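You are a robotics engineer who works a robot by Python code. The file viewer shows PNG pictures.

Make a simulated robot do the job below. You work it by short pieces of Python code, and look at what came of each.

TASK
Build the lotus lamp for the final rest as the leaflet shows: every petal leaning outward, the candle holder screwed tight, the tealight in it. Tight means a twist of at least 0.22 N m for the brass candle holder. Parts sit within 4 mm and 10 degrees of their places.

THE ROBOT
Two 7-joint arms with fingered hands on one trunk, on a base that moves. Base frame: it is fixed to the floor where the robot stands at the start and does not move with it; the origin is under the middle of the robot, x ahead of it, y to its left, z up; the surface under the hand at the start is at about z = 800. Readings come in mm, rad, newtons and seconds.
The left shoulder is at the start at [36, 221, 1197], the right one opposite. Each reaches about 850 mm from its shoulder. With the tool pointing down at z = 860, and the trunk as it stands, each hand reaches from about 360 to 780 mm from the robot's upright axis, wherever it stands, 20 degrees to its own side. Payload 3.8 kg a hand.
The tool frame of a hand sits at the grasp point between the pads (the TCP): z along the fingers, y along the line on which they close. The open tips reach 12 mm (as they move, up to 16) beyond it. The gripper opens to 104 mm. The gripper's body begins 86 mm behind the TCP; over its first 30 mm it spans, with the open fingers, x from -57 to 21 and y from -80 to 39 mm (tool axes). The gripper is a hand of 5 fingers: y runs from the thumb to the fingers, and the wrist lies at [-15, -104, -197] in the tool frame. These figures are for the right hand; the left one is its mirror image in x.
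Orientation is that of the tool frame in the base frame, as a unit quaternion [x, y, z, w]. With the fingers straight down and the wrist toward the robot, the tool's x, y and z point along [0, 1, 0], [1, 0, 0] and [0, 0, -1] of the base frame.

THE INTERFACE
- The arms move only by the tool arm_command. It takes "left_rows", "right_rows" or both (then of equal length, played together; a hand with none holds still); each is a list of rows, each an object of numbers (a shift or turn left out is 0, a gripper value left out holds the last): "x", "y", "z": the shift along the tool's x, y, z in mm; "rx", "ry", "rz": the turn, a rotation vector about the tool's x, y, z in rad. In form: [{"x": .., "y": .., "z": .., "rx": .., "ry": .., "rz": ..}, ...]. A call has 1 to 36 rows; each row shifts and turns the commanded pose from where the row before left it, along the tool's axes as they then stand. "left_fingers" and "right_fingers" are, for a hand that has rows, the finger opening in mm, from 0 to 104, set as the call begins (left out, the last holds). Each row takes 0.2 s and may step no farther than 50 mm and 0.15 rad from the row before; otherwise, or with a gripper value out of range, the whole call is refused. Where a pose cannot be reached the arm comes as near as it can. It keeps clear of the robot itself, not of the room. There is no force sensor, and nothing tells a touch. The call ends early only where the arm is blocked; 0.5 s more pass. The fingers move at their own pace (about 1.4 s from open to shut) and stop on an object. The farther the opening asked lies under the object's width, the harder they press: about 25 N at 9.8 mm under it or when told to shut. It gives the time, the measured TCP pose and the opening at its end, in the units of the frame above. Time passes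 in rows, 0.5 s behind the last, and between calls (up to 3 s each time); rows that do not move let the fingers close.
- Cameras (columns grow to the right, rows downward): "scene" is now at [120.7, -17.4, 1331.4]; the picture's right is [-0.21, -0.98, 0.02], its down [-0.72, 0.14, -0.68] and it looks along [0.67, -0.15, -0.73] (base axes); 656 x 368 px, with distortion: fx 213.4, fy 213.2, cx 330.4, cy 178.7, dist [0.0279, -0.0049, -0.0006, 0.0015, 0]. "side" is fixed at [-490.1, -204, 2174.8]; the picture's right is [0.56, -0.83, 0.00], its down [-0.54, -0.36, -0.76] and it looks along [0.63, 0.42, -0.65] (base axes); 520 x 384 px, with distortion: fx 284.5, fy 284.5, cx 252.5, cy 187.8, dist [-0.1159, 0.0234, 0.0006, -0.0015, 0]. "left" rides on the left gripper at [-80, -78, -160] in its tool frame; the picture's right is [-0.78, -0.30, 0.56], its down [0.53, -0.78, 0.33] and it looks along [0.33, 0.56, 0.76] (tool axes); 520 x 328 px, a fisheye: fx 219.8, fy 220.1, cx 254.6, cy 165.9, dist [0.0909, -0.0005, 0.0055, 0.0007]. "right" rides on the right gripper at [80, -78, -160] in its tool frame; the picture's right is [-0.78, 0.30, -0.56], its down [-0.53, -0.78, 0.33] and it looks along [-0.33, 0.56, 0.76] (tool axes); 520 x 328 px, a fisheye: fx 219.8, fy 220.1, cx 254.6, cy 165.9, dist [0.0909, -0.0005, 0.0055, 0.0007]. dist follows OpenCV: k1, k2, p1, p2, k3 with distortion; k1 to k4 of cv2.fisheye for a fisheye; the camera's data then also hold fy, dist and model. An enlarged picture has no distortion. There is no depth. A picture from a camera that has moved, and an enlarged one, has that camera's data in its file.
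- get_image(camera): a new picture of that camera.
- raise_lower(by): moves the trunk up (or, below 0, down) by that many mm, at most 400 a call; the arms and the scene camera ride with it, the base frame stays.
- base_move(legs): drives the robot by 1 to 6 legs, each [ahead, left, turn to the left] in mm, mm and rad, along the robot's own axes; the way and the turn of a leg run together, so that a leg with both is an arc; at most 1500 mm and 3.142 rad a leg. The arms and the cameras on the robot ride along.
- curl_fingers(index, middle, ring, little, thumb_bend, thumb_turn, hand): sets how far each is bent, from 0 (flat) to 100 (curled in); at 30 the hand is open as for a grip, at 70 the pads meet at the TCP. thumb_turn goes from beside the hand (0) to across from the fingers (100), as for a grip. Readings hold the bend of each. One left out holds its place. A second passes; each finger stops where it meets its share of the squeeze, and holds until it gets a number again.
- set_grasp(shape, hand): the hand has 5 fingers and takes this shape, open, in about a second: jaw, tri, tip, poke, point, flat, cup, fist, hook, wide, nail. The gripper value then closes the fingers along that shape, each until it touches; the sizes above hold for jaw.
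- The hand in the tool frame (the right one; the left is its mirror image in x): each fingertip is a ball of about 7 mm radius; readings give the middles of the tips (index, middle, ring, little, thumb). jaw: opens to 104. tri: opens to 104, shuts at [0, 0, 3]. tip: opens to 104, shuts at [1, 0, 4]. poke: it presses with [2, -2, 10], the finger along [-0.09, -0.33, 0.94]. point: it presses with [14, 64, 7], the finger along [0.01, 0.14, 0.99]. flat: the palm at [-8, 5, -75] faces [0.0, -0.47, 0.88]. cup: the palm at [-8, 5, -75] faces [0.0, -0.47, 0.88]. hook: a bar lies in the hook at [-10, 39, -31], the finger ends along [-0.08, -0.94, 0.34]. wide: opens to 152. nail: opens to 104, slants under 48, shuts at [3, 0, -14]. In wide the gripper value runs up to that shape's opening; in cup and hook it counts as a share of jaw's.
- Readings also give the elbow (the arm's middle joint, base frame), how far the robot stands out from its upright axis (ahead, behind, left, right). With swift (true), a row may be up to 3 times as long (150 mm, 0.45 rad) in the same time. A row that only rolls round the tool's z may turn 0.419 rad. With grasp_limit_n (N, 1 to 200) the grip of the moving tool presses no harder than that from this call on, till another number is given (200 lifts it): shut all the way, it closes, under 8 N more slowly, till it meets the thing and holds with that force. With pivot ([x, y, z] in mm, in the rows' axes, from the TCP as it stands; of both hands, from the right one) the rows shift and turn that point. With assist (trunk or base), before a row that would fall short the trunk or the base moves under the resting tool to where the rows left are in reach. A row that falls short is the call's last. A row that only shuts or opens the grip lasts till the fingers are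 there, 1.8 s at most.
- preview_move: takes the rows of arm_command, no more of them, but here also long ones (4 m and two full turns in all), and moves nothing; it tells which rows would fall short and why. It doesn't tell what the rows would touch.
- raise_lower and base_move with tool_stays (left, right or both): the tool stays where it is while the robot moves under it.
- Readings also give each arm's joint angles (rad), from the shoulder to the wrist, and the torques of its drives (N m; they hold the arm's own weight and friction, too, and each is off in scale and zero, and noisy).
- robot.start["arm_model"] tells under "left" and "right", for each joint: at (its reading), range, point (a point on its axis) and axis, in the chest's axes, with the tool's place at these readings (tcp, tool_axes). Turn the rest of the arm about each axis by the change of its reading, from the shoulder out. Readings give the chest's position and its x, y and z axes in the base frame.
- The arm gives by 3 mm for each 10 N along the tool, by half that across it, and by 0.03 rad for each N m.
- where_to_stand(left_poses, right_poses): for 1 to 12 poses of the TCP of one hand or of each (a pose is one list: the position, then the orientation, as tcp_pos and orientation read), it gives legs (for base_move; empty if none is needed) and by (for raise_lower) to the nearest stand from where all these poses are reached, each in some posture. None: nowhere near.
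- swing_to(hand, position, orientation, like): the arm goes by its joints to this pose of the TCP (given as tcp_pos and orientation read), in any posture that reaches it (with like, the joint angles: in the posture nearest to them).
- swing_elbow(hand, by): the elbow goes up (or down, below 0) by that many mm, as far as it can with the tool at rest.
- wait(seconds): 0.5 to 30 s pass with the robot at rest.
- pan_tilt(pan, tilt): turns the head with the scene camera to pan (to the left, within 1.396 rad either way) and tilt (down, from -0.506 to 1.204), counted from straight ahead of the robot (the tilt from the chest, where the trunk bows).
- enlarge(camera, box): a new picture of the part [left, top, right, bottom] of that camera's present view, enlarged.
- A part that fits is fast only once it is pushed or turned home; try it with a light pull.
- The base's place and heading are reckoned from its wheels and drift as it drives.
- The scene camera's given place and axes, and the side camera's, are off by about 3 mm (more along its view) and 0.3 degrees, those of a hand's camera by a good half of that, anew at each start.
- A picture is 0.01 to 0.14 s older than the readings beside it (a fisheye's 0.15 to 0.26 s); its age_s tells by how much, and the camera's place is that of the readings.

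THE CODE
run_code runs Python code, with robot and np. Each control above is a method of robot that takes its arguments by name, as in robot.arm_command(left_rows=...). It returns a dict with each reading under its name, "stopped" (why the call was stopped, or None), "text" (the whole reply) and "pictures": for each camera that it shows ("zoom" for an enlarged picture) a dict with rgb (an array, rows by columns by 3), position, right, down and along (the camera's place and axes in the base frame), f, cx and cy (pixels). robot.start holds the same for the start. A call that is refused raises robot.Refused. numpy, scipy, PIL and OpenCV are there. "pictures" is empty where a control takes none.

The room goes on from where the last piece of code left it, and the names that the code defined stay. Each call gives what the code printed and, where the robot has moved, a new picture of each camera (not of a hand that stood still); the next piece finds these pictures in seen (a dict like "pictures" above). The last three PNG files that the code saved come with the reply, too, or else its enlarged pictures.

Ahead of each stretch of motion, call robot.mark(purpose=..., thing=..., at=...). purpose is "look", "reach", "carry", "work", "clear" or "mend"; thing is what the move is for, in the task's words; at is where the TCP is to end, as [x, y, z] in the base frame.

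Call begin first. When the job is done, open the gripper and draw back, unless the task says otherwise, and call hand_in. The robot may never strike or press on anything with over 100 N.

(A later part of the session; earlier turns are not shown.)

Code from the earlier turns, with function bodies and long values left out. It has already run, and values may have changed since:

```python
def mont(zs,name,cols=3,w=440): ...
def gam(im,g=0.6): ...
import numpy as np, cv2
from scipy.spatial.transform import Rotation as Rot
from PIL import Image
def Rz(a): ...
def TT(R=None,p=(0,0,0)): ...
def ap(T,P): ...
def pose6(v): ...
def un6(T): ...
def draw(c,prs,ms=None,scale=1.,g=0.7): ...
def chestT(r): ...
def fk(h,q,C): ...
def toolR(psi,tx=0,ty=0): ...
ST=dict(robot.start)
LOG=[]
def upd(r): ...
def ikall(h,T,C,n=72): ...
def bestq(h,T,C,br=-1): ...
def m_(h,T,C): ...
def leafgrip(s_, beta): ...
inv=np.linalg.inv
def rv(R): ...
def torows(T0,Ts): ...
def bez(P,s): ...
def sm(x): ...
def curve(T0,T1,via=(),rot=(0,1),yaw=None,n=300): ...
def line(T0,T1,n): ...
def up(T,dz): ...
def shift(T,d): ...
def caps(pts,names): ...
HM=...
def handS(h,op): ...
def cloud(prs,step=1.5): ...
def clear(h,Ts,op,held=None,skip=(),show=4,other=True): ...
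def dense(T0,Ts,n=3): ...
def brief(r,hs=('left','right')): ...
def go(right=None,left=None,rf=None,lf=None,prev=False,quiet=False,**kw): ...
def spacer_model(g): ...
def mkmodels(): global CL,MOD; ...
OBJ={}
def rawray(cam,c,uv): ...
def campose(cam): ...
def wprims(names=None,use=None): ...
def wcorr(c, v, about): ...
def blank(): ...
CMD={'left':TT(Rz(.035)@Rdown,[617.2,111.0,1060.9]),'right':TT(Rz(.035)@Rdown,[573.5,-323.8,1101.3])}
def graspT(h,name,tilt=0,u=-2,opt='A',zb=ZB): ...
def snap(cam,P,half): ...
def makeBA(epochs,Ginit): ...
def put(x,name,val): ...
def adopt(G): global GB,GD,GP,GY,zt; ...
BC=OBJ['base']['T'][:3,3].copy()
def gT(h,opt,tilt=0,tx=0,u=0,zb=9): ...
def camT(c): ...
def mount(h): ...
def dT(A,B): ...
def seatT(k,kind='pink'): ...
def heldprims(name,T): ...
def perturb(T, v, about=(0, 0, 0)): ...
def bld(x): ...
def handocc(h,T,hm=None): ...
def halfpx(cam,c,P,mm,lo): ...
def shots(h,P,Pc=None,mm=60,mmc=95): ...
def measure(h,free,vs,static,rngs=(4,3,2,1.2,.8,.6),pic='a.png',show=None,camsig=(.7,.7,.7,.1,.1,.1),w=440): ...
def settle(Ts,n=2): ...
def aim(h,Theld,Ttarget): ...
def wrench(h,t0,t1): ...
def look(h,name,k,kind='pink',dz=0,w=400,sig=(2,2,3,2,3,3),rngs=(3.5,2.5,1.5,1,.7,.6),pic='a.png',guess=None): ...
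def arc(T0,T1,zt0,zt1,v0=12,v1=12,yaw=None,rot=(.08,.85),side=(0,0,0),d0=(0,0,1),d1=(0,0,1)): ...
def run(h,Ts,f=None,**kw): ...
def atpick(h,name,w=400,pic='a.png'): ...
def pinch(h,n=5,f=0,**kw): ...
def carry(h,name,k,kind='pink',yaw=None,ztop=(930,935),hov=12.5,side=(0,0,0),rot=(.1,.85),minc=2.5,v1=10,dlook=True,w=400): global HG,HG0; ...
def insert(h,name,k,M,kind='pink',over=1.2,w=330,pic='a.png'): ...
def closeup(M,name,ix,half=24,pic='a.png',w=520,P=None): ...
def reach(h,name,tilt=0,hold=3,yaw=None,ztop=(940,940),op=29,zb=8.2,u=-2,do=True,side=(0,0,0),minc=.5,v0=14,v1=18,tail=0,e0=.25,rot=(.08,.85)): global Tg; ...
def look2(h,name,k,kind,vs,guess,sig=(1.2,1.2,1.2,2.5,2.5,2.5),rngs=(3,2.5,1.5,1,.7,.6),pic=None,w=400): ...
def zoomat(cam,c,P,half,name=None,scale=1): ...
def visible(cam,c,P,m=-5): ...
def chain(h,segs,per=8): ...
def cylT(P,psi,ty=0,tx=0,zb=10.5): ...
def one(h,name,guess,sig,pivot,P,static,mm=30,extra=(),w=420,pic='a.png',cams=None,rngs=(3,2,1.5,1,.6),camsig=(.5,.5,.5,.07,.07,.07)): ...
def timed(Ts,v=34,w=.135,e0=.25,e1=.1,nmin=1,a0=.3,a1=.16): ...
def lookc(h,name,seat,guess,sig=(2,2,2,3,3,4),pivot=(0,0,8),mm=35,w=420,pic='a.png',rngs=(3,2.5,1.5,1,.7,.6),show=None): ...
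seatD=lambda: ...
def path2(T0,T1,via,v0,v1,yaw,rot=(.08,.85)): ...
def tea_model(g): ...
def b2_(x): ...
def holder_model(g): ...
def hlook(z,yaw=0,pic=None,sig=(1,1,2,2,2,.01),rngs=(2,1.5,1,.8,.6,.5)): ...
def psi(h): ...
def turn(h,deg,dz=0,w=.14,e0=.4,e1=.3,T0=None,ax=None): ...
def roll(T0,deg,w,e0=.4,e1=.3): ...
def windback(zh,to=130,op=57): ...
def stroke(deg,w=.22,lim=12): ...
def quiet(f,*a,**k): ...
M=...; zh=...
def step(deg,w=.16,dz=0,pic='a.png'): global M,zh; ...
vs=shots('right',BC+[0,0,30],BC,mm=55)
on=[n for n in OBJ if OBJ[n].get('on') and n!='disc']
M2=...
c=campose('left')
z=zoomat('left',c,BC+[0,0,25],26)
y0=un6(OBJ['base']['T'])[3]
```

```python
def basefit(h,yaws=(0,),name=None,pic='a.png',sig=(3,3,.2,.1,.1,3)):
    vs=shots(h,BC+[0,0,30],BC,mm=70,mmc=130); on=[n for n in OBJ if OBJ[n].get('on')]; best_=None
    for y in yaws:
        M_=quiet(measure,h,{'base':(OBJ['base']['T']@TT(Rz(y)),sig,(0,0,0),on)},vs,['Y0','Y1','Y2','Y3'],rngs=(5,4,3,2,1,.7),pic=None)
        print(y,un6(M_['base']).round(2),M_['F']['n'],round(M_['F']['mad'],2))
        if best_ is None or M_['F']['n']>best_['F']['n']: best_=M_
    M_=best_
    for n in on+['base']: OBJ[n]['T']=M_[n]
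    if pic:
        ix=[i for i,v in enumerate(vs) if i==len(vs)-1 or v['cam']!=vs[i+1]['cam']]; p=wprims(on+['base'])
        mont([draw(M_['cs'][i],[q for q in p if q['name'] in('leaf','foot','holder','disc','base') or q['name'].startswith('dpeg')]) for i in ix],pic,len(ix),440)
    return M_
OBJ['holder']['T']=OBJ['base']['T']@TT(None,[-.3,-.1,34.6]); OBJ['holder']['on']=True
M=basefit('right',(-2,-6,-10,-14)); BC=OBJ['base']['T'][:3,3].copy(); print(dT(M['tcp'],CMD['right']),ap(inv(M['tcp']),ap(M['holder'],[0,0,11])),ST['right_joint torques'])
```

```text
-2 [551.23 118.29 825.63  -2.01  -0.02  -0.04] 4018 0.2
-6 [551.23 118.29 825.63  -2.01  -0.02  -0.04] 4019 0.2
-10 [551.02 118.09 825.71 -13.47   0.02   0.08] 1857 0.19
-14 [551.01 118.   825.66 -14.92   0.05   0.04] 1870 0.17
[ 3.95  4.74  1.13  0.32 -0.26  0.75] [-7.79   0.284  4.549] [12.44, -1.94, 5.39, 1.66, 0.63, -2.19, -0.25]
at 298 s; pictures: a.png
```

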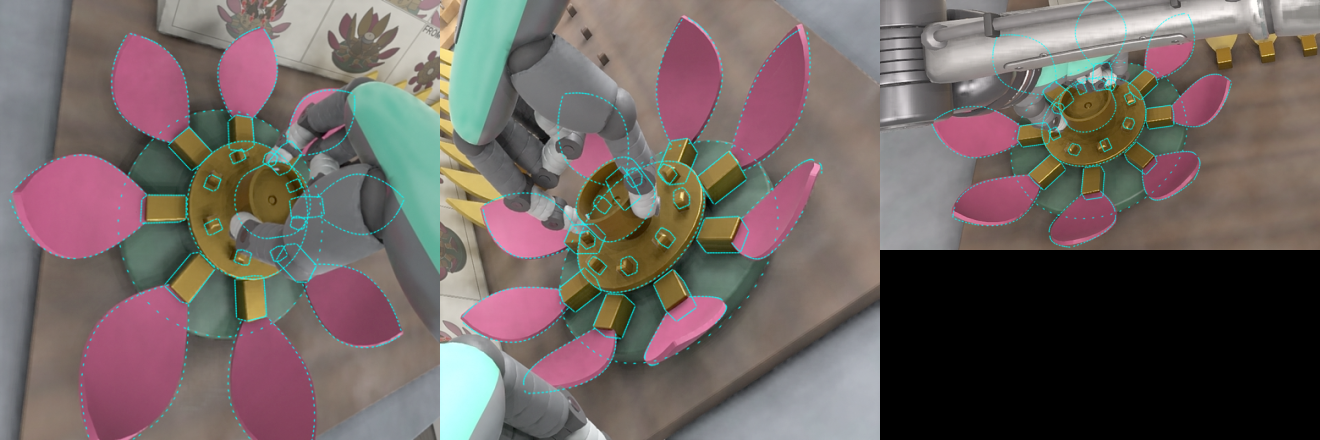

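```python
def psi_of(r): y=Rot.from_quat(r['right_orientation']).as_matrix()[:,1]; return np.degrees(np.arctan2(y[1],y[0]))
rows=[r for r in LOG if r['clock']>228 and abs(psi_of(r)+30)<2]
for r in rows: print(r['clock'],np.round(r['right_joint angles'],2),r['right_joint torques'])
def wrench_at(h,r0,r1,P):
    T,Pj,A=fk(h,r1[h+'_joint angles'],chestT(r1)); J=np.r_[np.cross(A,P-Pj).T/1000,A.T]; dt=np.array(r1[h+'_joint torques'])-np.array(r0)
    sgm=np.array([.6,.5,.4,.3,.15,.12,.05]); W=J.T/sgm[:,None]; cov=np.linalg.inv(W.T@W); return (cov@W.T@(dt/sgm)).round(2),np.sqrt(np.diag(cov)).round(2)
Ph=ap(OBJ['holder']['T'],[0,0,11])
for r in rows[:-1]: print(wrench_at('right',r['right_joint torques'],rows[-1],Ph))
```

```text
231.3 [ 1.37 -0.09 -1.65  1.42  0.71 -1.77  2.02] [14.48, -4.14, 7.22, 2.11, -0.13, -0.22, -0.14]
241.1 [ 1.37 -0.09 -1.65  1.42  0.71 -1.78  2.03] [14.35, -3.94, 7.88, 1.89, -0.54, 0.11, 0.04]
253.7 [ 1.38 -0.09 -1.66  1.42  0.73 -1.77  2.03] [14.55, -3.09, 7.61, 1.16, -0.85, -0.11, 0.04]
268.5 [ 1.34 -0.09 -1.62  1.42  0.68 -1.79  2.  ] [14.02, -4.22, 6.63, 2.48, -0.24, 0.04, -0.11]
283.8 [ 1.35 -0.09 -1.63  1.42  0.68 -1.78  2.  ] [14.85, -4.86, 7.61, 2.55, -0.41, 0.01, -0.03]
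298.4 [ 1.35 -0.09 -1.63  1.4   0.69 -1.77  2.  ] [12.44, -1.94, 5.39, 1.66, 0.63, -2.19, -0.25]
(array([-4.9 , -6.63, -0.85, -0.26, -0.3 , -0.33]), array([1.15, 2.19, 1.06, 0.47, 0.27, 0.26]))
(array([-6.26, -6.97, -0.79, -0.53, -0.21, -0.37]), array([1.15, 2.19, 1.06, 0.47, 0.27, 0.26]))
(array([-7.96, -6.86, -0.07, -0.29, -0.18, -0.26]), array([1.15, 2.19, 1.06, 0.47, 0.27, 0.26]))
(array([-3.65, -5.48,  0.78, -0.64,  0.23, -0.65]), array([1.15, 2.19, 1.06, 0.47, 0.27, 0.26]))
(array([-4.3 , -7.39, -1.62, -0.36,  0.02, -0.39]), array([1.15, 2.19, 1.06, 0.47, 0.27, 0.26]))
at 298 s; pictures: none, as the robot has not moved
```

```python
def stackfit(h,yaw0=-3,pic='a.png'):
    vs=shots(h,BC+[0,0,30],BC,mm=55); on=[n for n in OBJ if OBJ[n].get('on') and n not in('disc','holder') and OBJ[n]['m']!='yellow']; B=OBJ['base']['T']
    M2=quiet(measure,h,{'disc':(B@pose6([0,0,16.6,yaw0]),[.5,.5,1,.7,.7,3],(0,0,0),[]),'holder':(OBJ['holder']['T'],[.4,.4,.4,.4,.4,.01],(0,0,0),[]),'base':(B,[1,1,.1,.03,.03,1.5],(0,0,0),on)},vs,['Y0','Y1','Y2'],rngs=(3,2,1.5,1,.8,.6),pic=None)
    for n in on+['base','disc','holder']: OBJ[n]['T']=M2[n]
    print('disc',un6(inv(M2['base'])@M2['disc']).round(2),'holder',un6(inv(M2['base'])@M2['holder']).round(2),'base',un6(M2['base']).round(2),M2['F']['n'],round(M2['F']['mad'],2))
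    if pic: closeup(M2,'disc',[i for i,v in enumerate(vs) if i==len(vs)-1 or v['cam']!=vs[i+1]['cam']][:3],half=55,P=ap(M2['disc'],[0,0,9]),w=400,pic=pic)
    return M2
M2=stackfit('right')
```

```text
disc [-0.42 -0.   16.45 -5.51  0.01 -0.08] holder [-0.36 -0.04 34.55 -0.01 -0.38 -0.1 ] base [551.38 118.16 825.63  -2.    -0.02  -0.03] 4059 0.13
at 298 s; pictures: a.png
```

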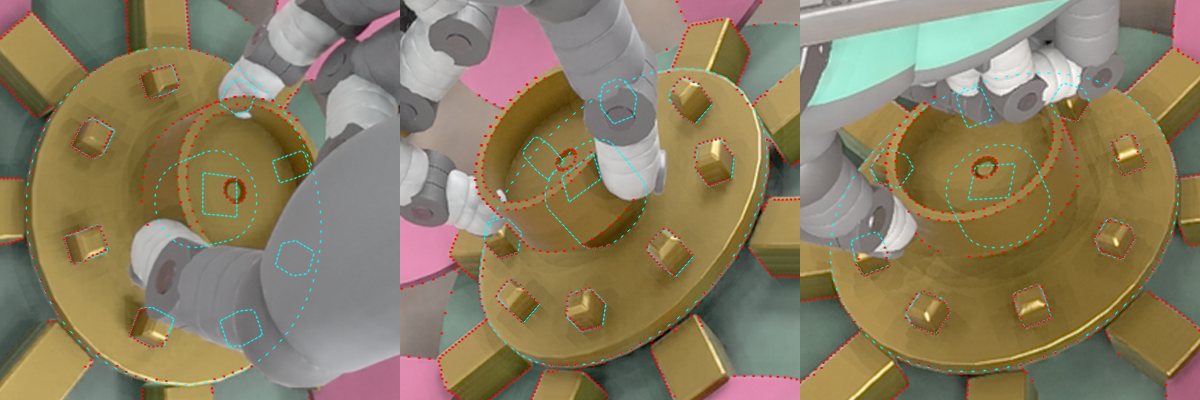

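```python
CEN=np.array([549.9,117.7]); zh=34.6
windback(zh,to=100,op=59); r=upd(robot.wait(seconds=0.5))
M2=stackfit('right',-5.5,pic=None); print(dT(M2['tcp'],CMD['right']),'holder in tool',ap(inv(M2['tcp']),ap(M2['holder'],[0,0,11])).round(2),ST['right_joint torques']); blank()
```

```text
back None [ 1.4   0.2   0.27  0.12 -0.1   0.33] [-1.1, 37.3, 3.4] [-0.3, -37.0, 2.7]
disc [-0.4  -0.14 16.64 -4.86 -0.05 -0.18] holder [-0.48 -0.11 34.85 -0.05 -0.08  0.03] base [551.7  118.43 825.63  -1.96  -0.02  -0.01] 4573 0.15
[ 0.68  0.18  0.39  0.07 -0.05  0.18] holder in tool [-0.68  0.34  3.35] [17.11, -0.91, 8.12, 1.55, 0.44, 0.5, -0.04]
at 303 s; pictures: scene, right, side, z.png
```

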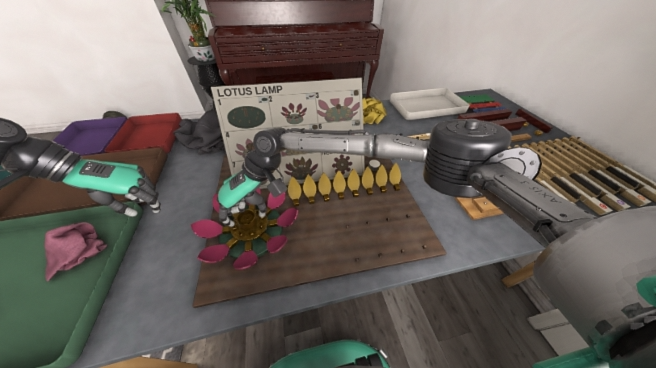

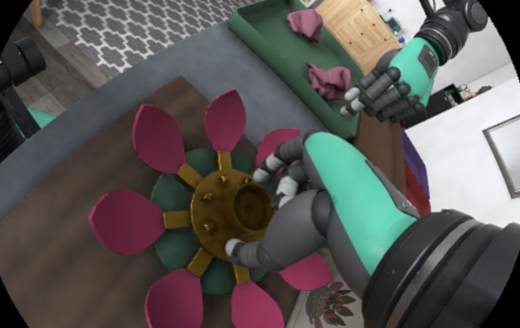

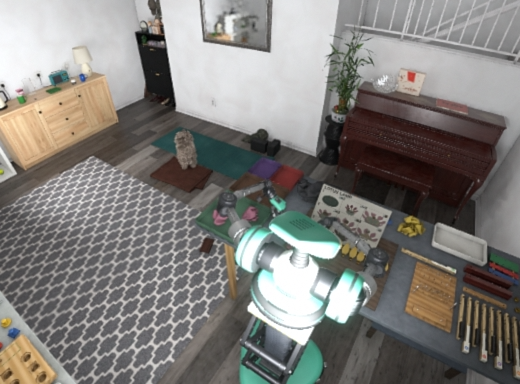

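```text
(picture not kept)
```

```python
c0=CMD['right']; r=run('right',[c0@TT(None,[-1.2,.3,.8])]*5,0,quiet=True,grasp_limit_n=200); ft=r['right_fingertips']; print(ft[0],ft[4],r['right_joint torques'])
TQ=[]
def tstep(deg,dx=0,dz=0,n=2,pic=None):
    global M2
    c0=CMD['right']; pr=line(c0,up(c0@TT(Rz(deg),[dx,0,0]),dz),n) if deg or dx or dz else []
    r=run('right',settle(pr,2),quiet=True) if pr else ST; ft=r['right_fingertips']
    M2=quiet(stackfit,'right',un6(inv(OBJ['base']['T'])@OBJ['disc']['T'])[3],pic); TQ.append(dict(r))
    E=inv(CMD['right'])@M2['tcp']; Ph=ap(M2['holder'],[0,0,11]); w=wrench_at('right',TQ[0]['right_joint torques'],TQ[-1],Ph)[0]; Rt=CMD['right'][:3,:3]
    print('psi %.0f'%psi('right'),'idx',ft[0],'th',ft[4],'| hand off',E[:3,3].round(1),np.degrees(rv(E[:3,:3])).round(2),'| holder',ap(inv(M2['tcp']),Ph).round(1),'z %.2f'%un6(inv(M2['base'])@M2['holder'])[2],'| base',un6(M2['base'])[[0,1,3]].round(2),'disc %.1f'%un6(inv(M2['base'])@M2['disc'])[3],'| F,M tool',(w[:3]@Rt).round(1),(w[3:]@Rt).round(2),r['right_joint torques'][4:])
tstep(0); tstep(5); tstep(5,pic='a.png')
```

```text
[-0.3, 25.5, 3.6] [-0.7, -28.0, 2.6] [16.84, -1.34, 8.09, 1.36, 0.38, 0.39, -0.06]
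psi 100 idx [-0.3, 25.5, 3.6] th [-0.7, -28.0, 2.6] | hand off [-1.1 -0.6 -0.6] [ 0.01 -0.09 -0.13] | holder [0.8 0.8 2.9] z 34.71 | base [551.8  118.53  -1.93] disc -4.7 | F,M tool [0. 0. 0.] [0. 0. 0.] [0.38, 0.39, -0.06]
psi 95 idx [-0.5, 25.6, 3.0] th [-1.5, -27.0, 3.3] | hand off [-0.1  0.1 -0.2] [ 0.03 -0.08 -0.27] | holder [-0.2  0.1  2.5] z 34.70 | base [551.88 118.48  -1.95] disc -4.8 | F,M tool [-2.1  0.8 -0.2] [ 0.1  -0.08  0.17] [0.07, 0.86, -0.04]
psi 90 idx [-0.5, 25.6, 3.0] th [-2.7, -27.1, 2.4] | hand off [-0.1  0.5 -0.5] [-0.12 -0.06 -0.83] | holder [-0.3 -0.3  2.8] z 34.75 | base [551.98 118.52  -1.98] disc -4.9 | F,M tool [-4.5  0.3 -1.7] [-0.19  0.43 -0.09] [0.17, 1.05, -0.03]
at 306 s; pictures: scene, right, side, a.png
```

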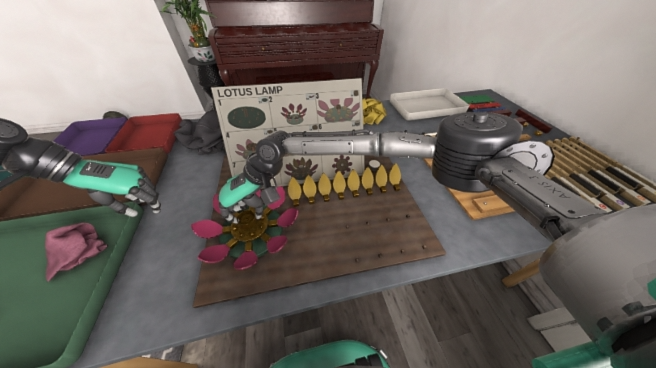

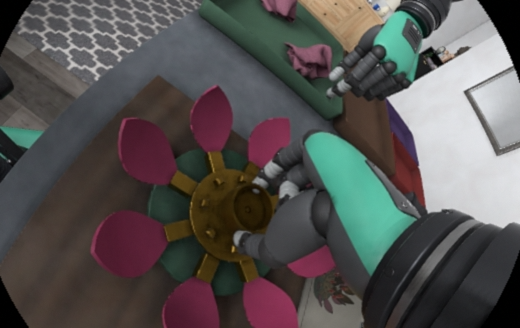

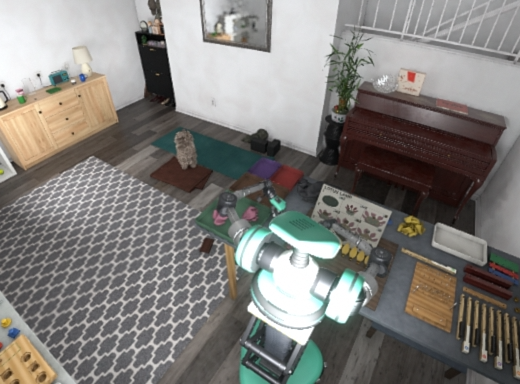

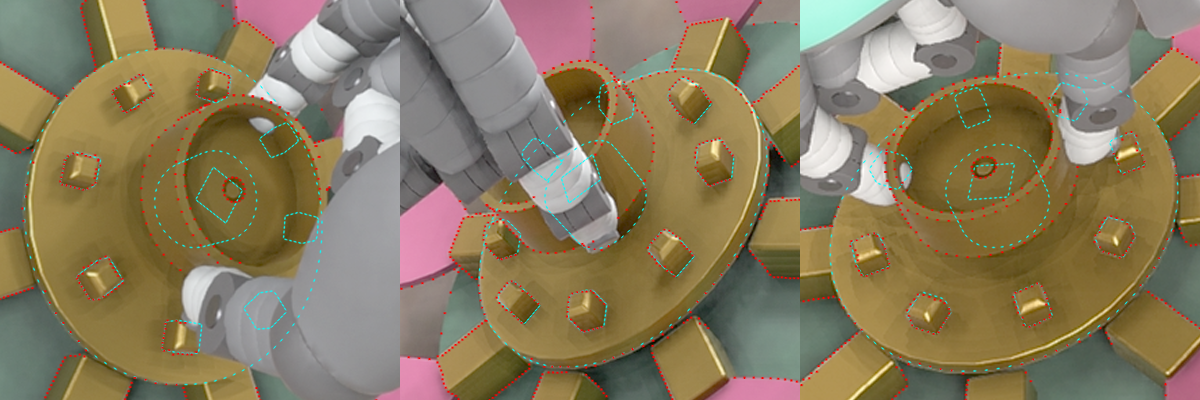

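```python
tstep(5,dx=1.5); tstep(5,dx=1.2,pic='a.png')
```

```text
psi 85 idx [-0.4, 24.4, 4.3] th [-1.5, -27.7, 2.4] | hand off [-2.4  0.7  0.1] [ 0.04  0.07 -0.67] | holder [ 0.8 -0.   3.4] z 33.66 | base [550.5  118.31   0.2 ] disc -6.4 | F,M tool [-2.1  0.8 -2.2] [-0.1   0.43  0.13] [0.57, 0.89, 0.25]
psi 80 idx [1.1, 23.3, 3.9] th [1.4, -26.8, 2.5] | hand off [-3.8  0.8  2.9] [-0.12  0.08 -1.  ] | holder [ 2.3 -0.1 -0.1] z 34.31 | base [550.31 118.38  -1.23] disc -5.4 | F,M tool [ 2.5 -0.7 -7.3] [-0.61 -0.28  0.61] [0.92, 1.54, 0.4]
at 309 s; pictures: scene, right, side, a.png
```

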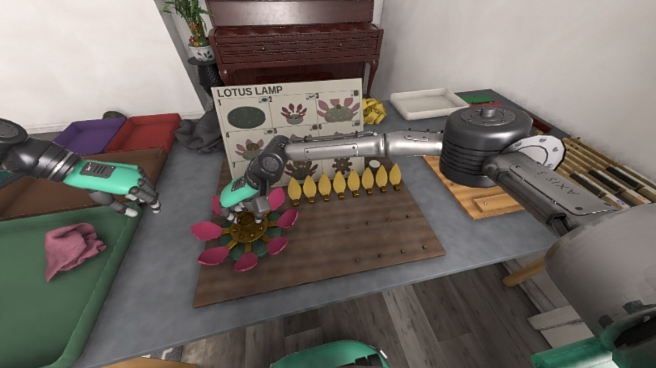

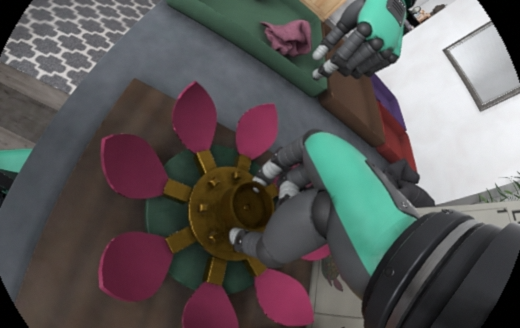

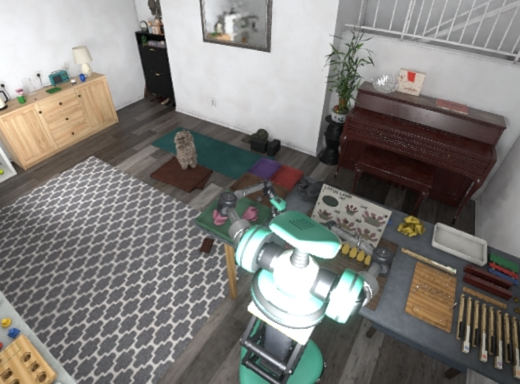

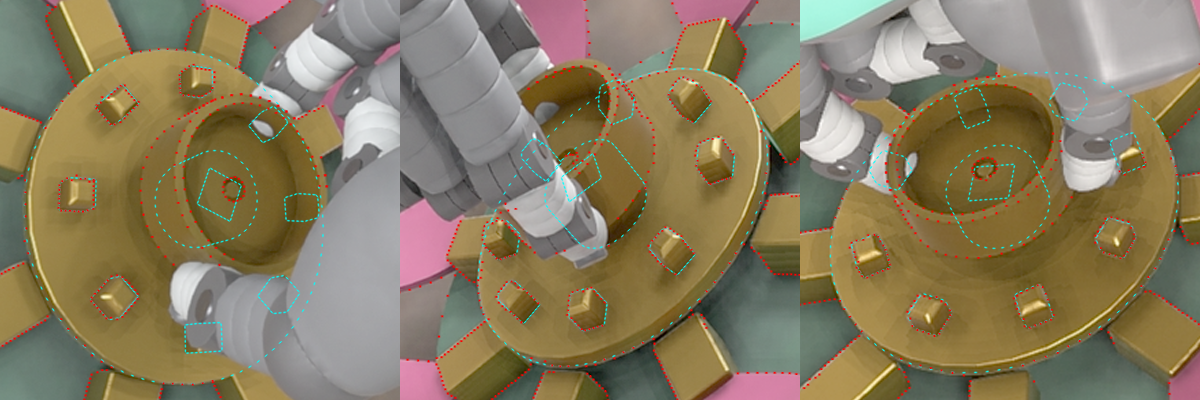

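```python
B0=pose6([551.9,118.5,825.63,-1.95]); on=[n for n in OBJ if OBJ[n].get('on')]
def setstack(B,dy=-4.9):
    OBJ['base']['T']=B; OBJ['spacer']['T']=B.copy(); OBJ['disc']['T']=B@pose6([-.3,-.1,16.6,dy]); OBJ['holder']['T']=B@pose6([-.4,-.1,34.7,0])
    for n in OBJ:
        if OBJ[n].get('on') and OBJ[n]['m']=='pink': OBJ[n]['T']=seatT(OBJ[n]['k'])
setstack(B0)
M=basefit('right',(0,-4),sig=(4,4,3,3,3,3)); print(dT(M['tcp'],CMD['right']),ap(inv(M['tcp']),ap(M['holder'],[0,0,11])),ST['right_joint torques'],ST['right_tcp_pos'],CMD['right'][:3,3])
```

```text
0 [548.14 118.44 825.22  -1.24  -0.14  -0.11] 4754 0.18
-4 [548.14 118.44 825.23  -1.24  -0.14  -0.11] 4752 0.18
[ 1.7  -0.03 -2.97  0.02  0.16  1.02] [ 2.399 -0.224 -0.241] [18.76, -1.92, 11.91, 2.35, 0.92, 1.54, 0.4] [550.2, 117.7, 872.1] [548.334 118.308 873.632]
at 309 s; pictures: a.png
```

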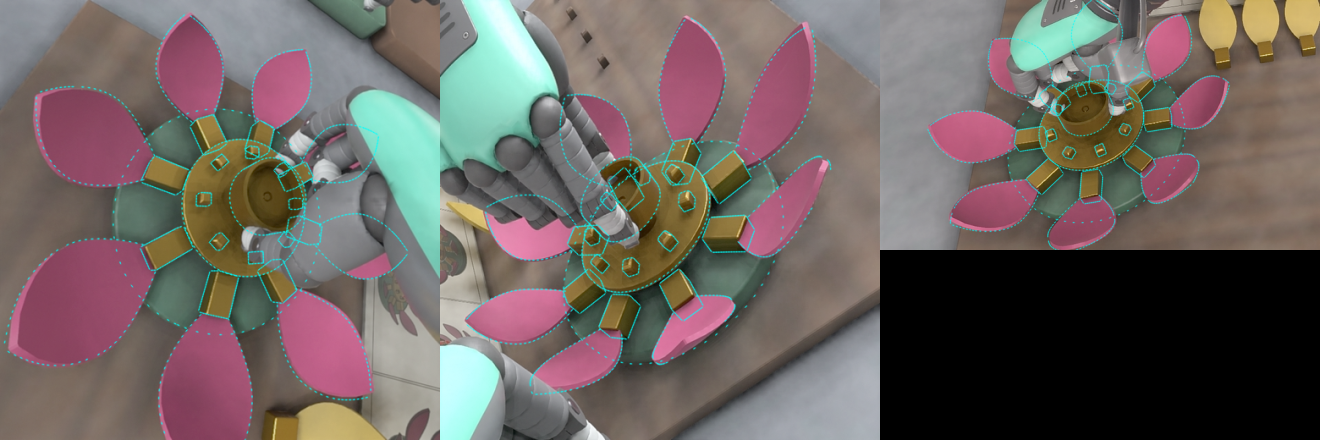

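```python
c0=CMD['right']; c1=up(c0,34)
robot.mark(purpose='work',thing='brass candle holder',at=c0[:3,3].round().tolist())
r=run('right',[c0]*3+[up(c0,d) for d in (5,15,27,34)],60,quiet=True)
r=upd(robot.set_grasp(shape='tri',hand='right')); print(r['right_fingertips'],r['right_bend'])
setstack(pose6([548.2,118.4,825.6,-1.5])); M=basefit('right',(0,),sig=(3,3,.3,.2,.2,2),pic=None); BC=OBJ['base']['T'][:3,3].copy()
M2=stackfit('right',-5); print(dT(M2['tcp'],CMD['right']))
```

```text
[[8.9, 58.5, 3.6], [-8.9, 51.8, 4.6], [-25.1, -6.9, -54.6], [-36.8, -8.9, -61.7], [0.0, -59.0, 1.4]] [30.0, 36.0, 95.0, 96.0, 34.0, 98.0]
0 [547.66 118.36 825.92  -1.24   0.04  -0.12] 5381 0.17
disc [-0.43  0.06 16.6  -5.   -0.13  0.13] holder [-0.56  0.01 35.    0.   -0.23  0.06] base [547.73 118.3  825.88  -1.25   0.06  -0.11] 5115 0.13
[1.09 0.65 0.7  0.07 0.09 0.39]
at 325 s; pictures: scene, right, side, a.png
```

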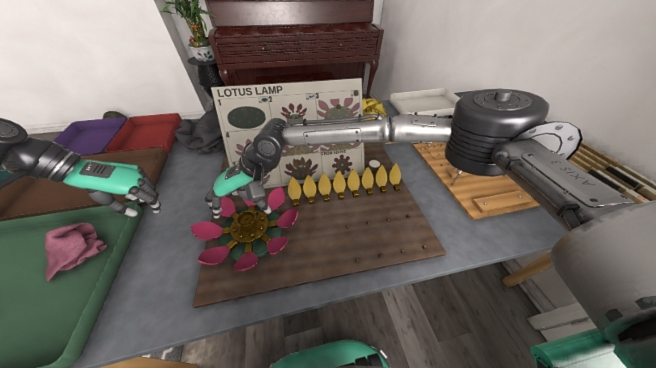

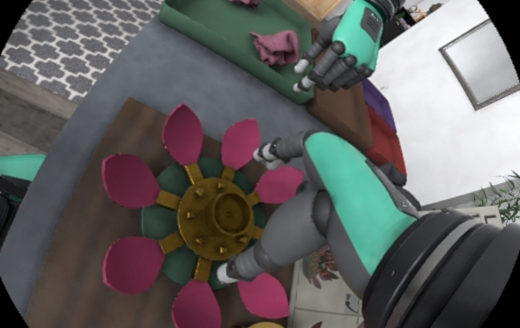

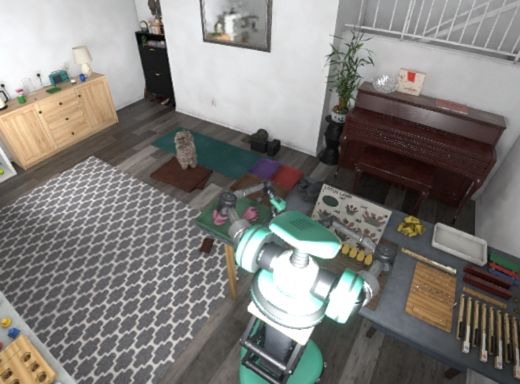

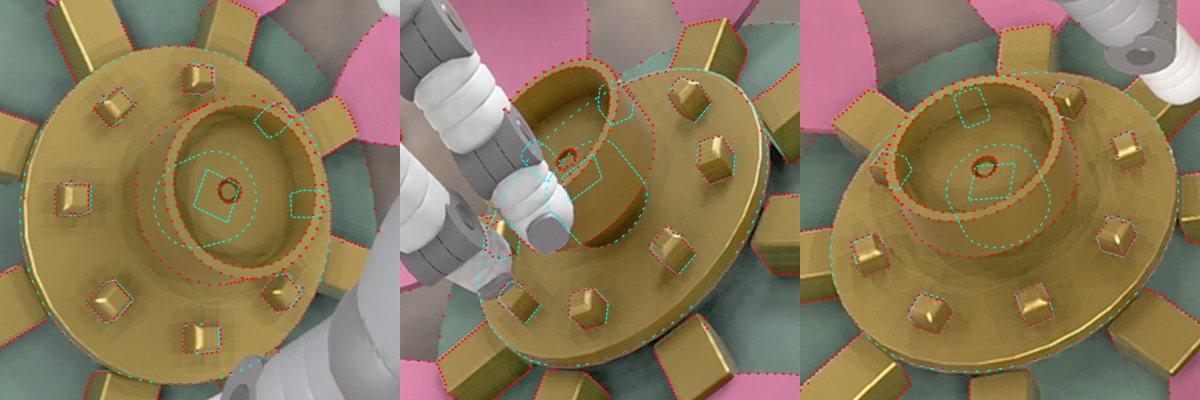

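```python
Hc=ap(OBJ['holder']['T'],[0,0,0]); c0=CMD['right']
Tg=TT(toolR(100),Hc+[-.9,-.4,11.9]+Rz(100)@np.array([.8,0,0]))
pr=timed([c0]+curve(c0,Tg,[Tg[:3,3]+[0,0,30]],rot=(0,.6)),v=10,e0=.4,e1=.3)
r=run('right',settle([c0]*2+pr,1),60,quiet=True); print(r['right_fingertips'])
r=run('right',[CMD['right']]*5,0,quiet=True,grasp_limit_n=20); print(r['right_fingertips'])
def stackfit(h,yaw0=-3,pic='a.png'):
    vs=shots(h,BC+[0,0,30],BC,mm=55,mmc=130); on=[n for n in OBJ if OBJ[n].get('on') and n not in('disc','holder','tea') and OBJ[n]['m']!='yellow']; B=OBJ['base']['T']
    al=[n for n in OBJ if OBJ[n].get('on')]
    M1=quiet(measure,h,{'base':(B,[3,3,.2,.1,.1,3],(0,0,0),al)},vs,['Y0','Y1','Y2','Y3'],rngs=(6,4,3,2),pic=None)
    for n in al+['base']: OBJ[n]['T']=M1[n]
    B=OBJ['base']['T']
    M2=quiet(measure,h,{'disc':(B@pose6([-.3,0,16.6,yaw0]),[.5,.5,.5,.3,.3,3],(0,0,0),[]),'holder':(OBJ['holder']['T'],[.3,.3,.4,.3,.3,.01],(0,0,0),[]),'base':(B,[1,1,.1,.03,.03,1.5],(0,0,0),on)},vs,['Y0','Y1','Y2','Y3'],rngs=(2.5,1.5,1,.8,.6),pic=None)
    for n in on+['base','disc','holder']: OBJ[n]['T']=M2[n]
    print('disc',un6(inv(M2['base'])@M2['disc']).round(2),'holder',un6(inv(M2['base'])@M2['holder']).round(2),'base',un6(M2['base']).round(2),M2['F']['n'],round(M2['F']['mad'],2))
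    if pic: closeup(M2,'disc',[i for i,v in enumerate(vs) if i==0 or v['cam']!=vs[i-1]['cam']][:3],half=42,P=ap(M2['disc'],[0,0,25]),w=400,pic=pic)
    return M2
TQ=[]
def tstep(deg,dx=0,dz=0,n=2,pic=None,dy=0):
    global M2
    c0=CMD['right']; pr=line(c0,up(c0@TT(Rz(deg),[dx,dy,0]),dz),n) if deg or dx or dz or dy else []
    r=run('right',settle(pr,2),quiet=True) if pr else ST; ft=r['right_fingertips']
    M2=quiet(stackfit,'right',un6(inv(OBJ['base']['T'])@OBJ['disc']['T'])[3],pic); TQ.append(dict(r))
    E=inv(CMD['right'])@M2['tcp']; Ph=ap(M2['holder'],[0,0,9]); w=wrench_at('right',TQ[0]['right_joint torques'],TQ[-1],Ph)[0]; Rt=CMD['right'][:3,:3]
    print('psi %.0f'%psi('right'),ft[0],ft[1],'th',ft[4],'| hand off',E[:3,3].round(1),np.degrees(rv(E[:3,:3])).round(2),'| holder',ap(inv(M2['tcp']),Ph).round(1),'z %.2f'%un6(inv(M2['base'])@M2['holder'])[2],'| base',un6(M2['base'])[[0,1,3]].round(2),'disc %.1f'%un6(inv(M2['base'])@M2['disc'])[3],'| F,M',(w[:3]@Rt).round(1),(w[3:]@Rt).round(2),r['right_joint torques'][4:])
tstep(0); tstep(5,pic='a.png')
```

```text
[[8.9, 37.3, 4.0], [-9.1, 36.6, 3.9], [-25.1, -6.9, -54.6], [-35.2, -8.7, -61.6], [-0.7, -38.8, 3.1]]
[[10.2, 23.0, 4.4], [-9.0, 24.1, 4.9], [-25.7, -7.1, -63.1], [-35.1, -7.4, -68.6], [1.3, -29.1, 2.9]]
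psi 100 [10.2, 23.0, 4.4] [-9.0, 24.1, 4.9] th [1.3, -29.1, 2.9] | hand off [-0.1  0.9 -0.9] [-0.    0.2  -0.21] | holder [-1.1 -1.2  4.3] z 34.34 | base [547.73 118.69  -1.18] disc -4.9 | F,M [0. 0. 0.] [0. 0. 0.] [0.39, 0.75, -0.13]
psi 95 [10.6, 23.6, 4.3] [-9.0, 24.1, 4.9] th [-1.6, -29.0, 2.9] | hand off [ 0.7  0.8 -1.1] [-0.17  0.1  -0.58] | holder [-1.9 -1.1  4.5] z 34.34 | base [547.72 118.62  -1.18] disc -4.9 | F,M [ 0.7 -2.3 -2. ] [-0.25 -0.57  0.5 ] [0.08, 1.08, -0.06]
at 333 s; pictures: scene, right, side, a.png
```

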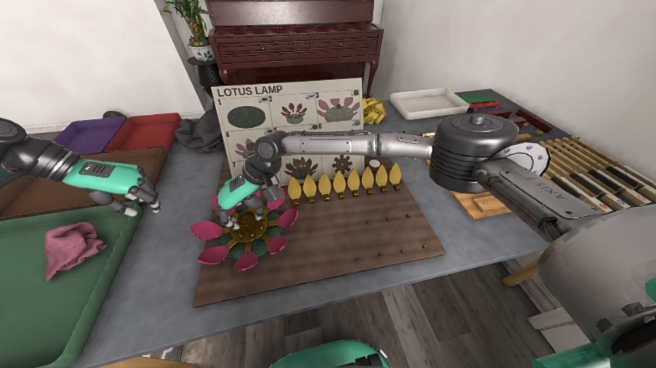

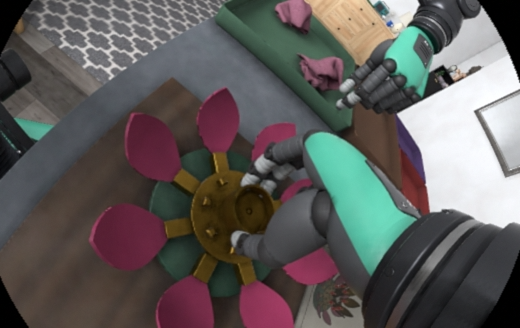

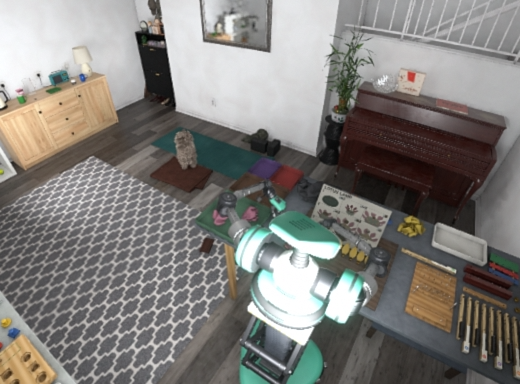

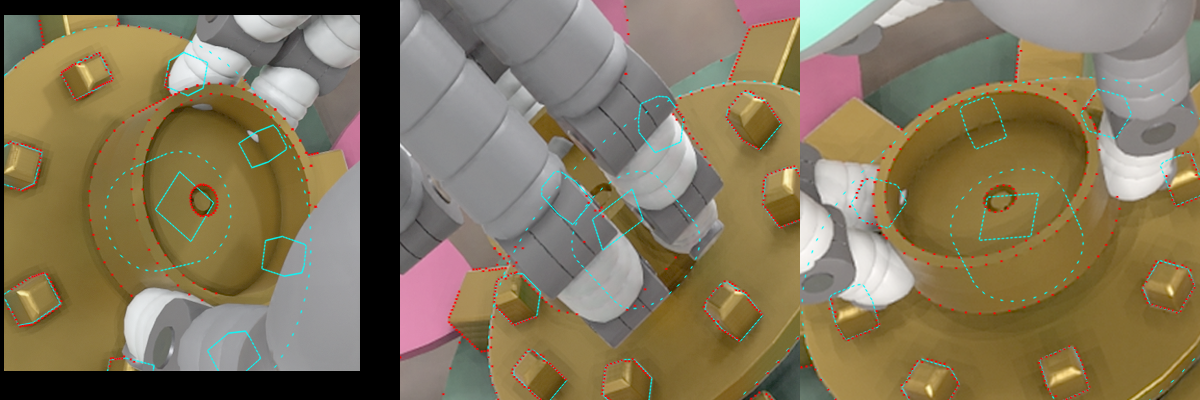

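```python
y0=un6(OBJ['base']['T'])[3]; b0=OBJ['base']['T'][:2,3].copy()
for n in range(3):
    tstep(5,pic='a.png')
    if abs(un6(OBJ['base']['T'])[3]-y0)>2 or np.linalg.norm(OBJ['base']['T'][:2,3]-b0)>1.5: break
```

```text
psi 90 [9.1, 22.2, 4.3] [-9.0, 24.1, 4.9] th [-3.2, -27.5, 2.5] | hand off [ 1.9  1.  -1. ] [ 0.03  0.06 -1.04] | holder [-2.8 -1.3  4.1] z 34.58 | base [547.6  118.59  -1.18] disc -5.1 | F,M [-4.1  0.7  0. ] [0.09 0.19 0.22] [-0.1, 1.23, 0.01]
psi 85 [9.1, 22.2, 4.3] [-8.7, 25.2, 4.1] th [-1.3, -28.2, 3.1] | hand off [ 2.5  1.1 -1.2] [-0.2  -0.06 -1.14] | holder [-3.6 -1.3  4.2] z 34.58 | base [547.72 118.62  -1.27] disc -5.7 | F,M [-4.4  0.9 -0.8] [ 0.13 -0.    0.52] [-0.27, 1.33, 0.12]
psi 80 [10.5, 22.0, 3.9] [-8.7, 25.2, 4.1] th [-1.2, -28.8, 3.0] | hand off [ 2.1  0.7 -0.7] [ 0.04  0.26 -1.54] | holder [-3.2 -0.8  3.6] z 34.58 | base [547.73 118.49  -1.31] disc -5.7 | F,M [-4.6  3.   0. ] [0.32 0.13 0.45] [-0.19, 1.27, 0.16]
at 336 s; pictures: scene, right, side, a.png
```

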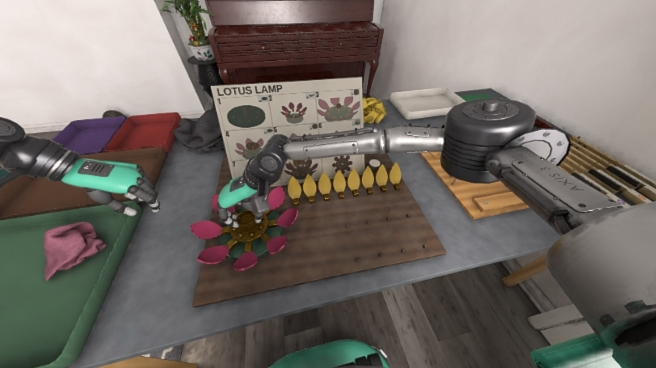

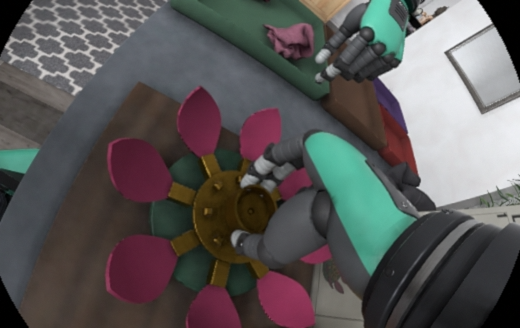

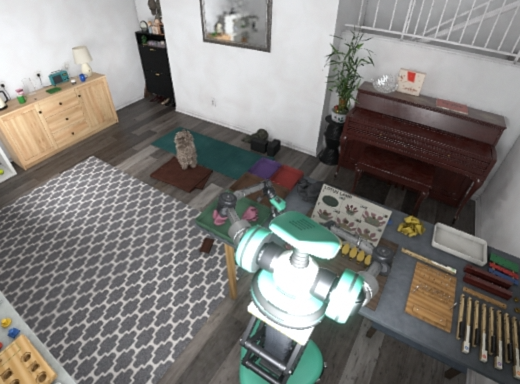

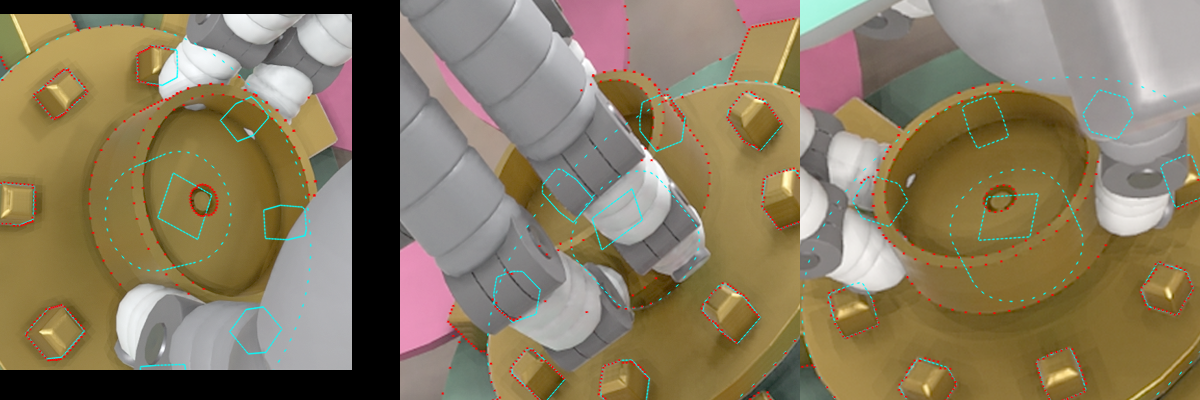

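```python
r=run('right',[CMD['right']],0,quiet=True,grasp_limit_n=25)
for n in range(2):
    tstep(5,pic='a.png')
    if abs(un6(OBJ['base']['T'])[3]-y0)>2 or np.linalg.norm(OBJ['base']['T'][:2,3]-b0)>1.5: break
```

```text
psi 75 [10.5, 22.0, 3.9] [-7.8, 24.1, 3.7] th [-0.5, -28.1, 3.8] | hand off [1.8 0.8 0.3] [-0.06  0.04 -1.38] | holder [-3.1 -0.5  2.7] z 34.59 | base [548.02 118.75  -1.49] disc -5.8 | F,M [-2.5 -1.4 -3. ] [-0.49 -0.67  1.08] [-0.42, 1.31, 0.24]
psi 70 [10.5, 22.0, 3.9] [-7.8, 24.1, 3.7] th [-0.5, -28.1, 3.8] | hand off [1.  1.1 0.7] [-0.35  0.01 -1.4 ] | holder [-3.3 -0.6  2.2] z 34.67 | base [549.1  118.52  -4.72] disc -5.7 | F,M [-3.3 -1.2 -2.9] [-0.23 -0.39  0.84] [-0.35, 0.79, 0.19]
at 339 s; pictures: scene, right, side, a.png
```

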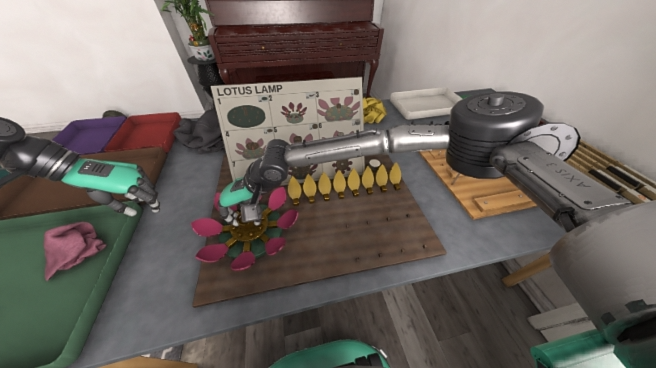

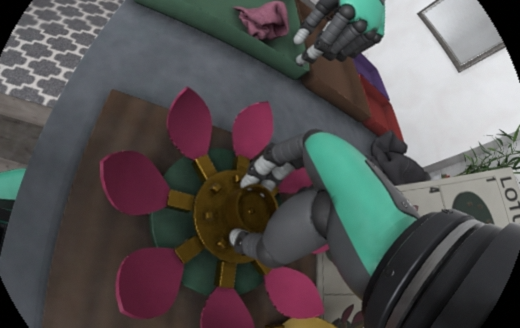

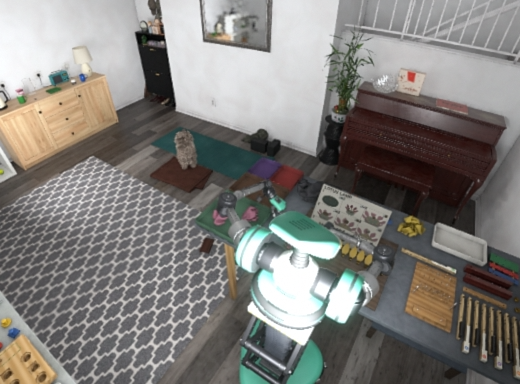

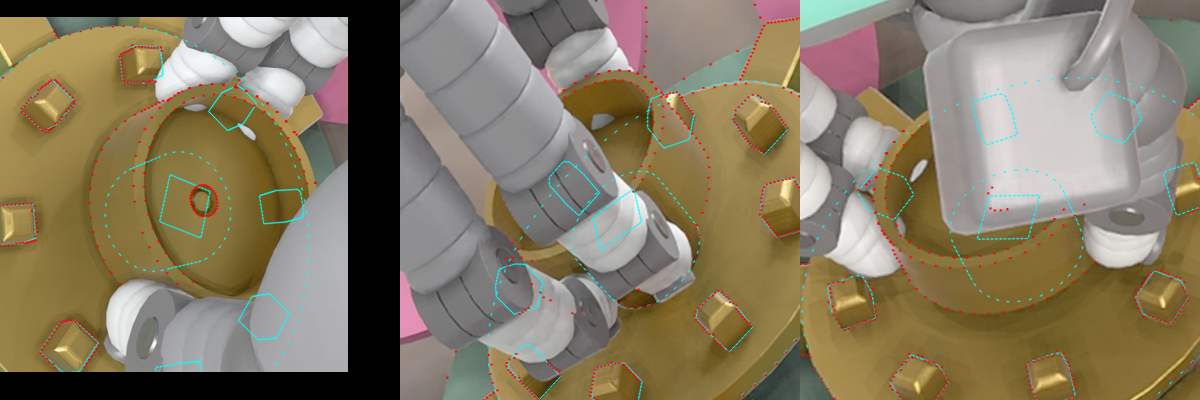

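```python
tstep(5,dz=-4.5,n=3,pic='a.png')
```

```text
psi 65 [8.7, 21.3, 4.2] [-7.8, 24.1, 3.7] th [2.4, -26.5, 3.1] | hand off [ 2.6  1.4 -3.2] [-0.57  0.24 -1.47] | holder [-5.1 -0.8  1.6] z 34.64 | base [549.32 118.46  -4.83] disc -5.9 | F,M [-3.3 -0.1  3.8] [-0.55 -0.88  1.24] [-0.7, 0.16, 0.16]
at 340 s; pictures: scene, right, side, a.png
```

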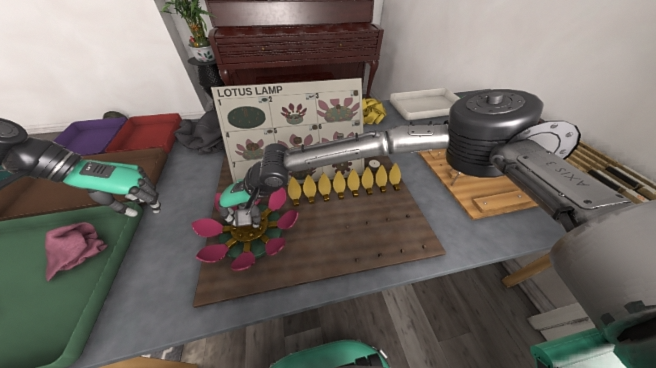

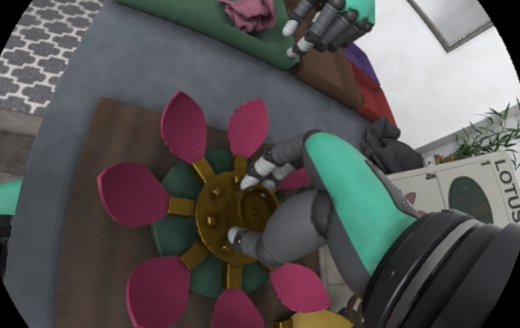

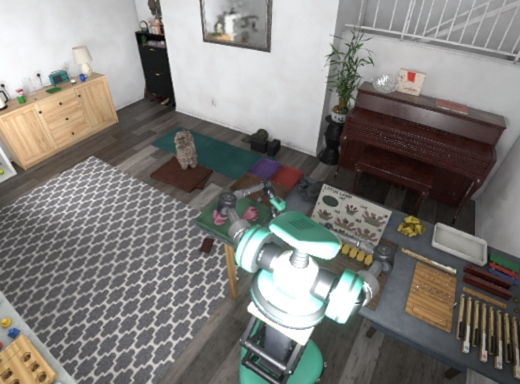

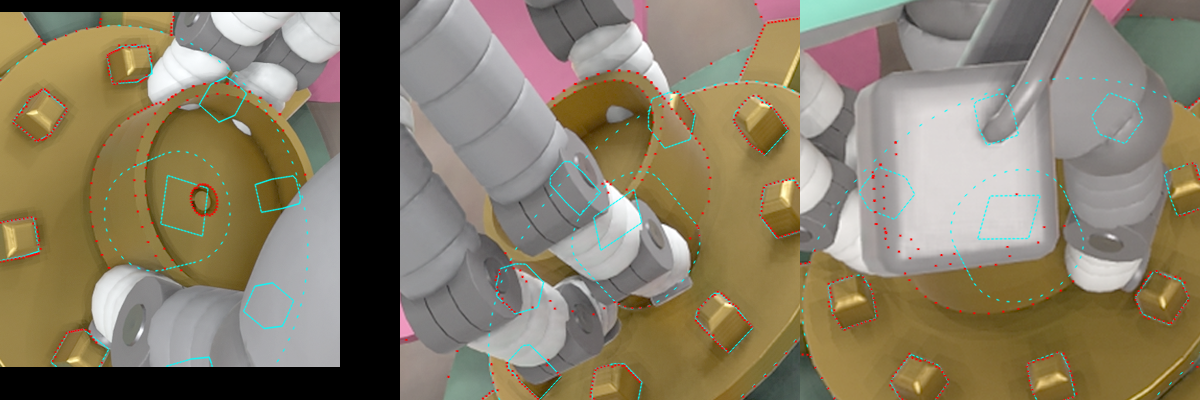

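```python
def handS(h,op):
    a=(op-HM['shut']['w'])/(HM['open']['w']-HM['shut']['w']); S=[]; tri_=ST[h+'_shape']=='tri'
    for k,nm in (('i','index'),('t','thumb')):
        A=np.array(HM['shut'][k])*(1-a)+np.array(HM['open'][k])*a
        if k=='i' and tri_:
            Bm=A.copy(); Bm[:,0]=[-12,-11,-10,-9]; S+=caps(Bm,'middle'); A[:,0]=[6,8,9,9]
        S+=caps(A,nm); t=A[-1]; S.append((np.array([t[0],t[1]+(5 if k=='i' else -5),t[2]+6.5,3.8]),nm+'nail'))
    if not tri_: S+=caps([(-12,36,-75,10),(-11,30,-30,9),(-10,8,-27,8),(-9,-5,-47,7)],'middle')
    S+=caps([(-29,35,-76,10),(-28,29,-33,9),(-27,6,-32,8),(-25,-7,-55,7)],'ring')+caps([(-46,28,-78,9),(-43,20,-41,8),(-40,2,-41,7.5),(-36,-8,-61,7)],'little')
    for x in (5,-16,-38): S+=caps([(x,28,-84,17),(x*.8-3,-15,-107,22),(x*.5-8,-45,-127,28)],'palm')
    S+=caps([(-15,-58,-137,42),(-15,-104,-197,62)],'wrist')+caps([(30,-95,-185,18),(85,-86,-172,28)],'camera')
    A=np.array([s[0] for s in S])
    if h=='left': A[:,0]*=-1
    return A,np.array([s[1] for s in S])
Tp_=OBJ['tea']['T'][:3,3].copy(); BC=OBJ['base']['T'][:3,3].copy(); C=chestT(ST)
for p_ in (0,20,40,60,80):
    T=cylT(Tp_,p_,0,zb=16); print(p_,m_('right',T,C),clear('right',[T,up(T,20),up(T,40)],52,skip=('table','tea'),show=3))
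```

```text
0 0.9 [(14.8, 'Y6', 'thumb', 'row1'), (18.3, 'leaflet', 'palm', 'row0'), (28.6, 'Y7', 'thumb', 'row1')]
20 0.8 [(9.3, 'leaflet', 'palm', 'row0'), (20.2, 'Y6', 'thumb', 'row0'), (23.2, 'Y7', 'thumb', 'row1')]
40 0.6 [(0.2, 'leaflet', 'index', 'row2'), (24.7, 'Y7', 'thumb', 'row0'), (29.7, 'Y6', 'thumb', 'row0')]
60 0.29 [(-6.2, 'leaflet', 'index', 'row1'), (30.5, 'Y7', 'thumb', 'row0'), (39.9, 'Y6', 'thumb', 'row0')]
80 -1 [(-8.0, 'leaflet', 'index', 'row0'), (39.6, 'Y7', 'thumb', 'row0'), (50.2, 'Y6', 'thumb', 'row0')]
at 340 s; pictures: none, as the robot has not moved
```

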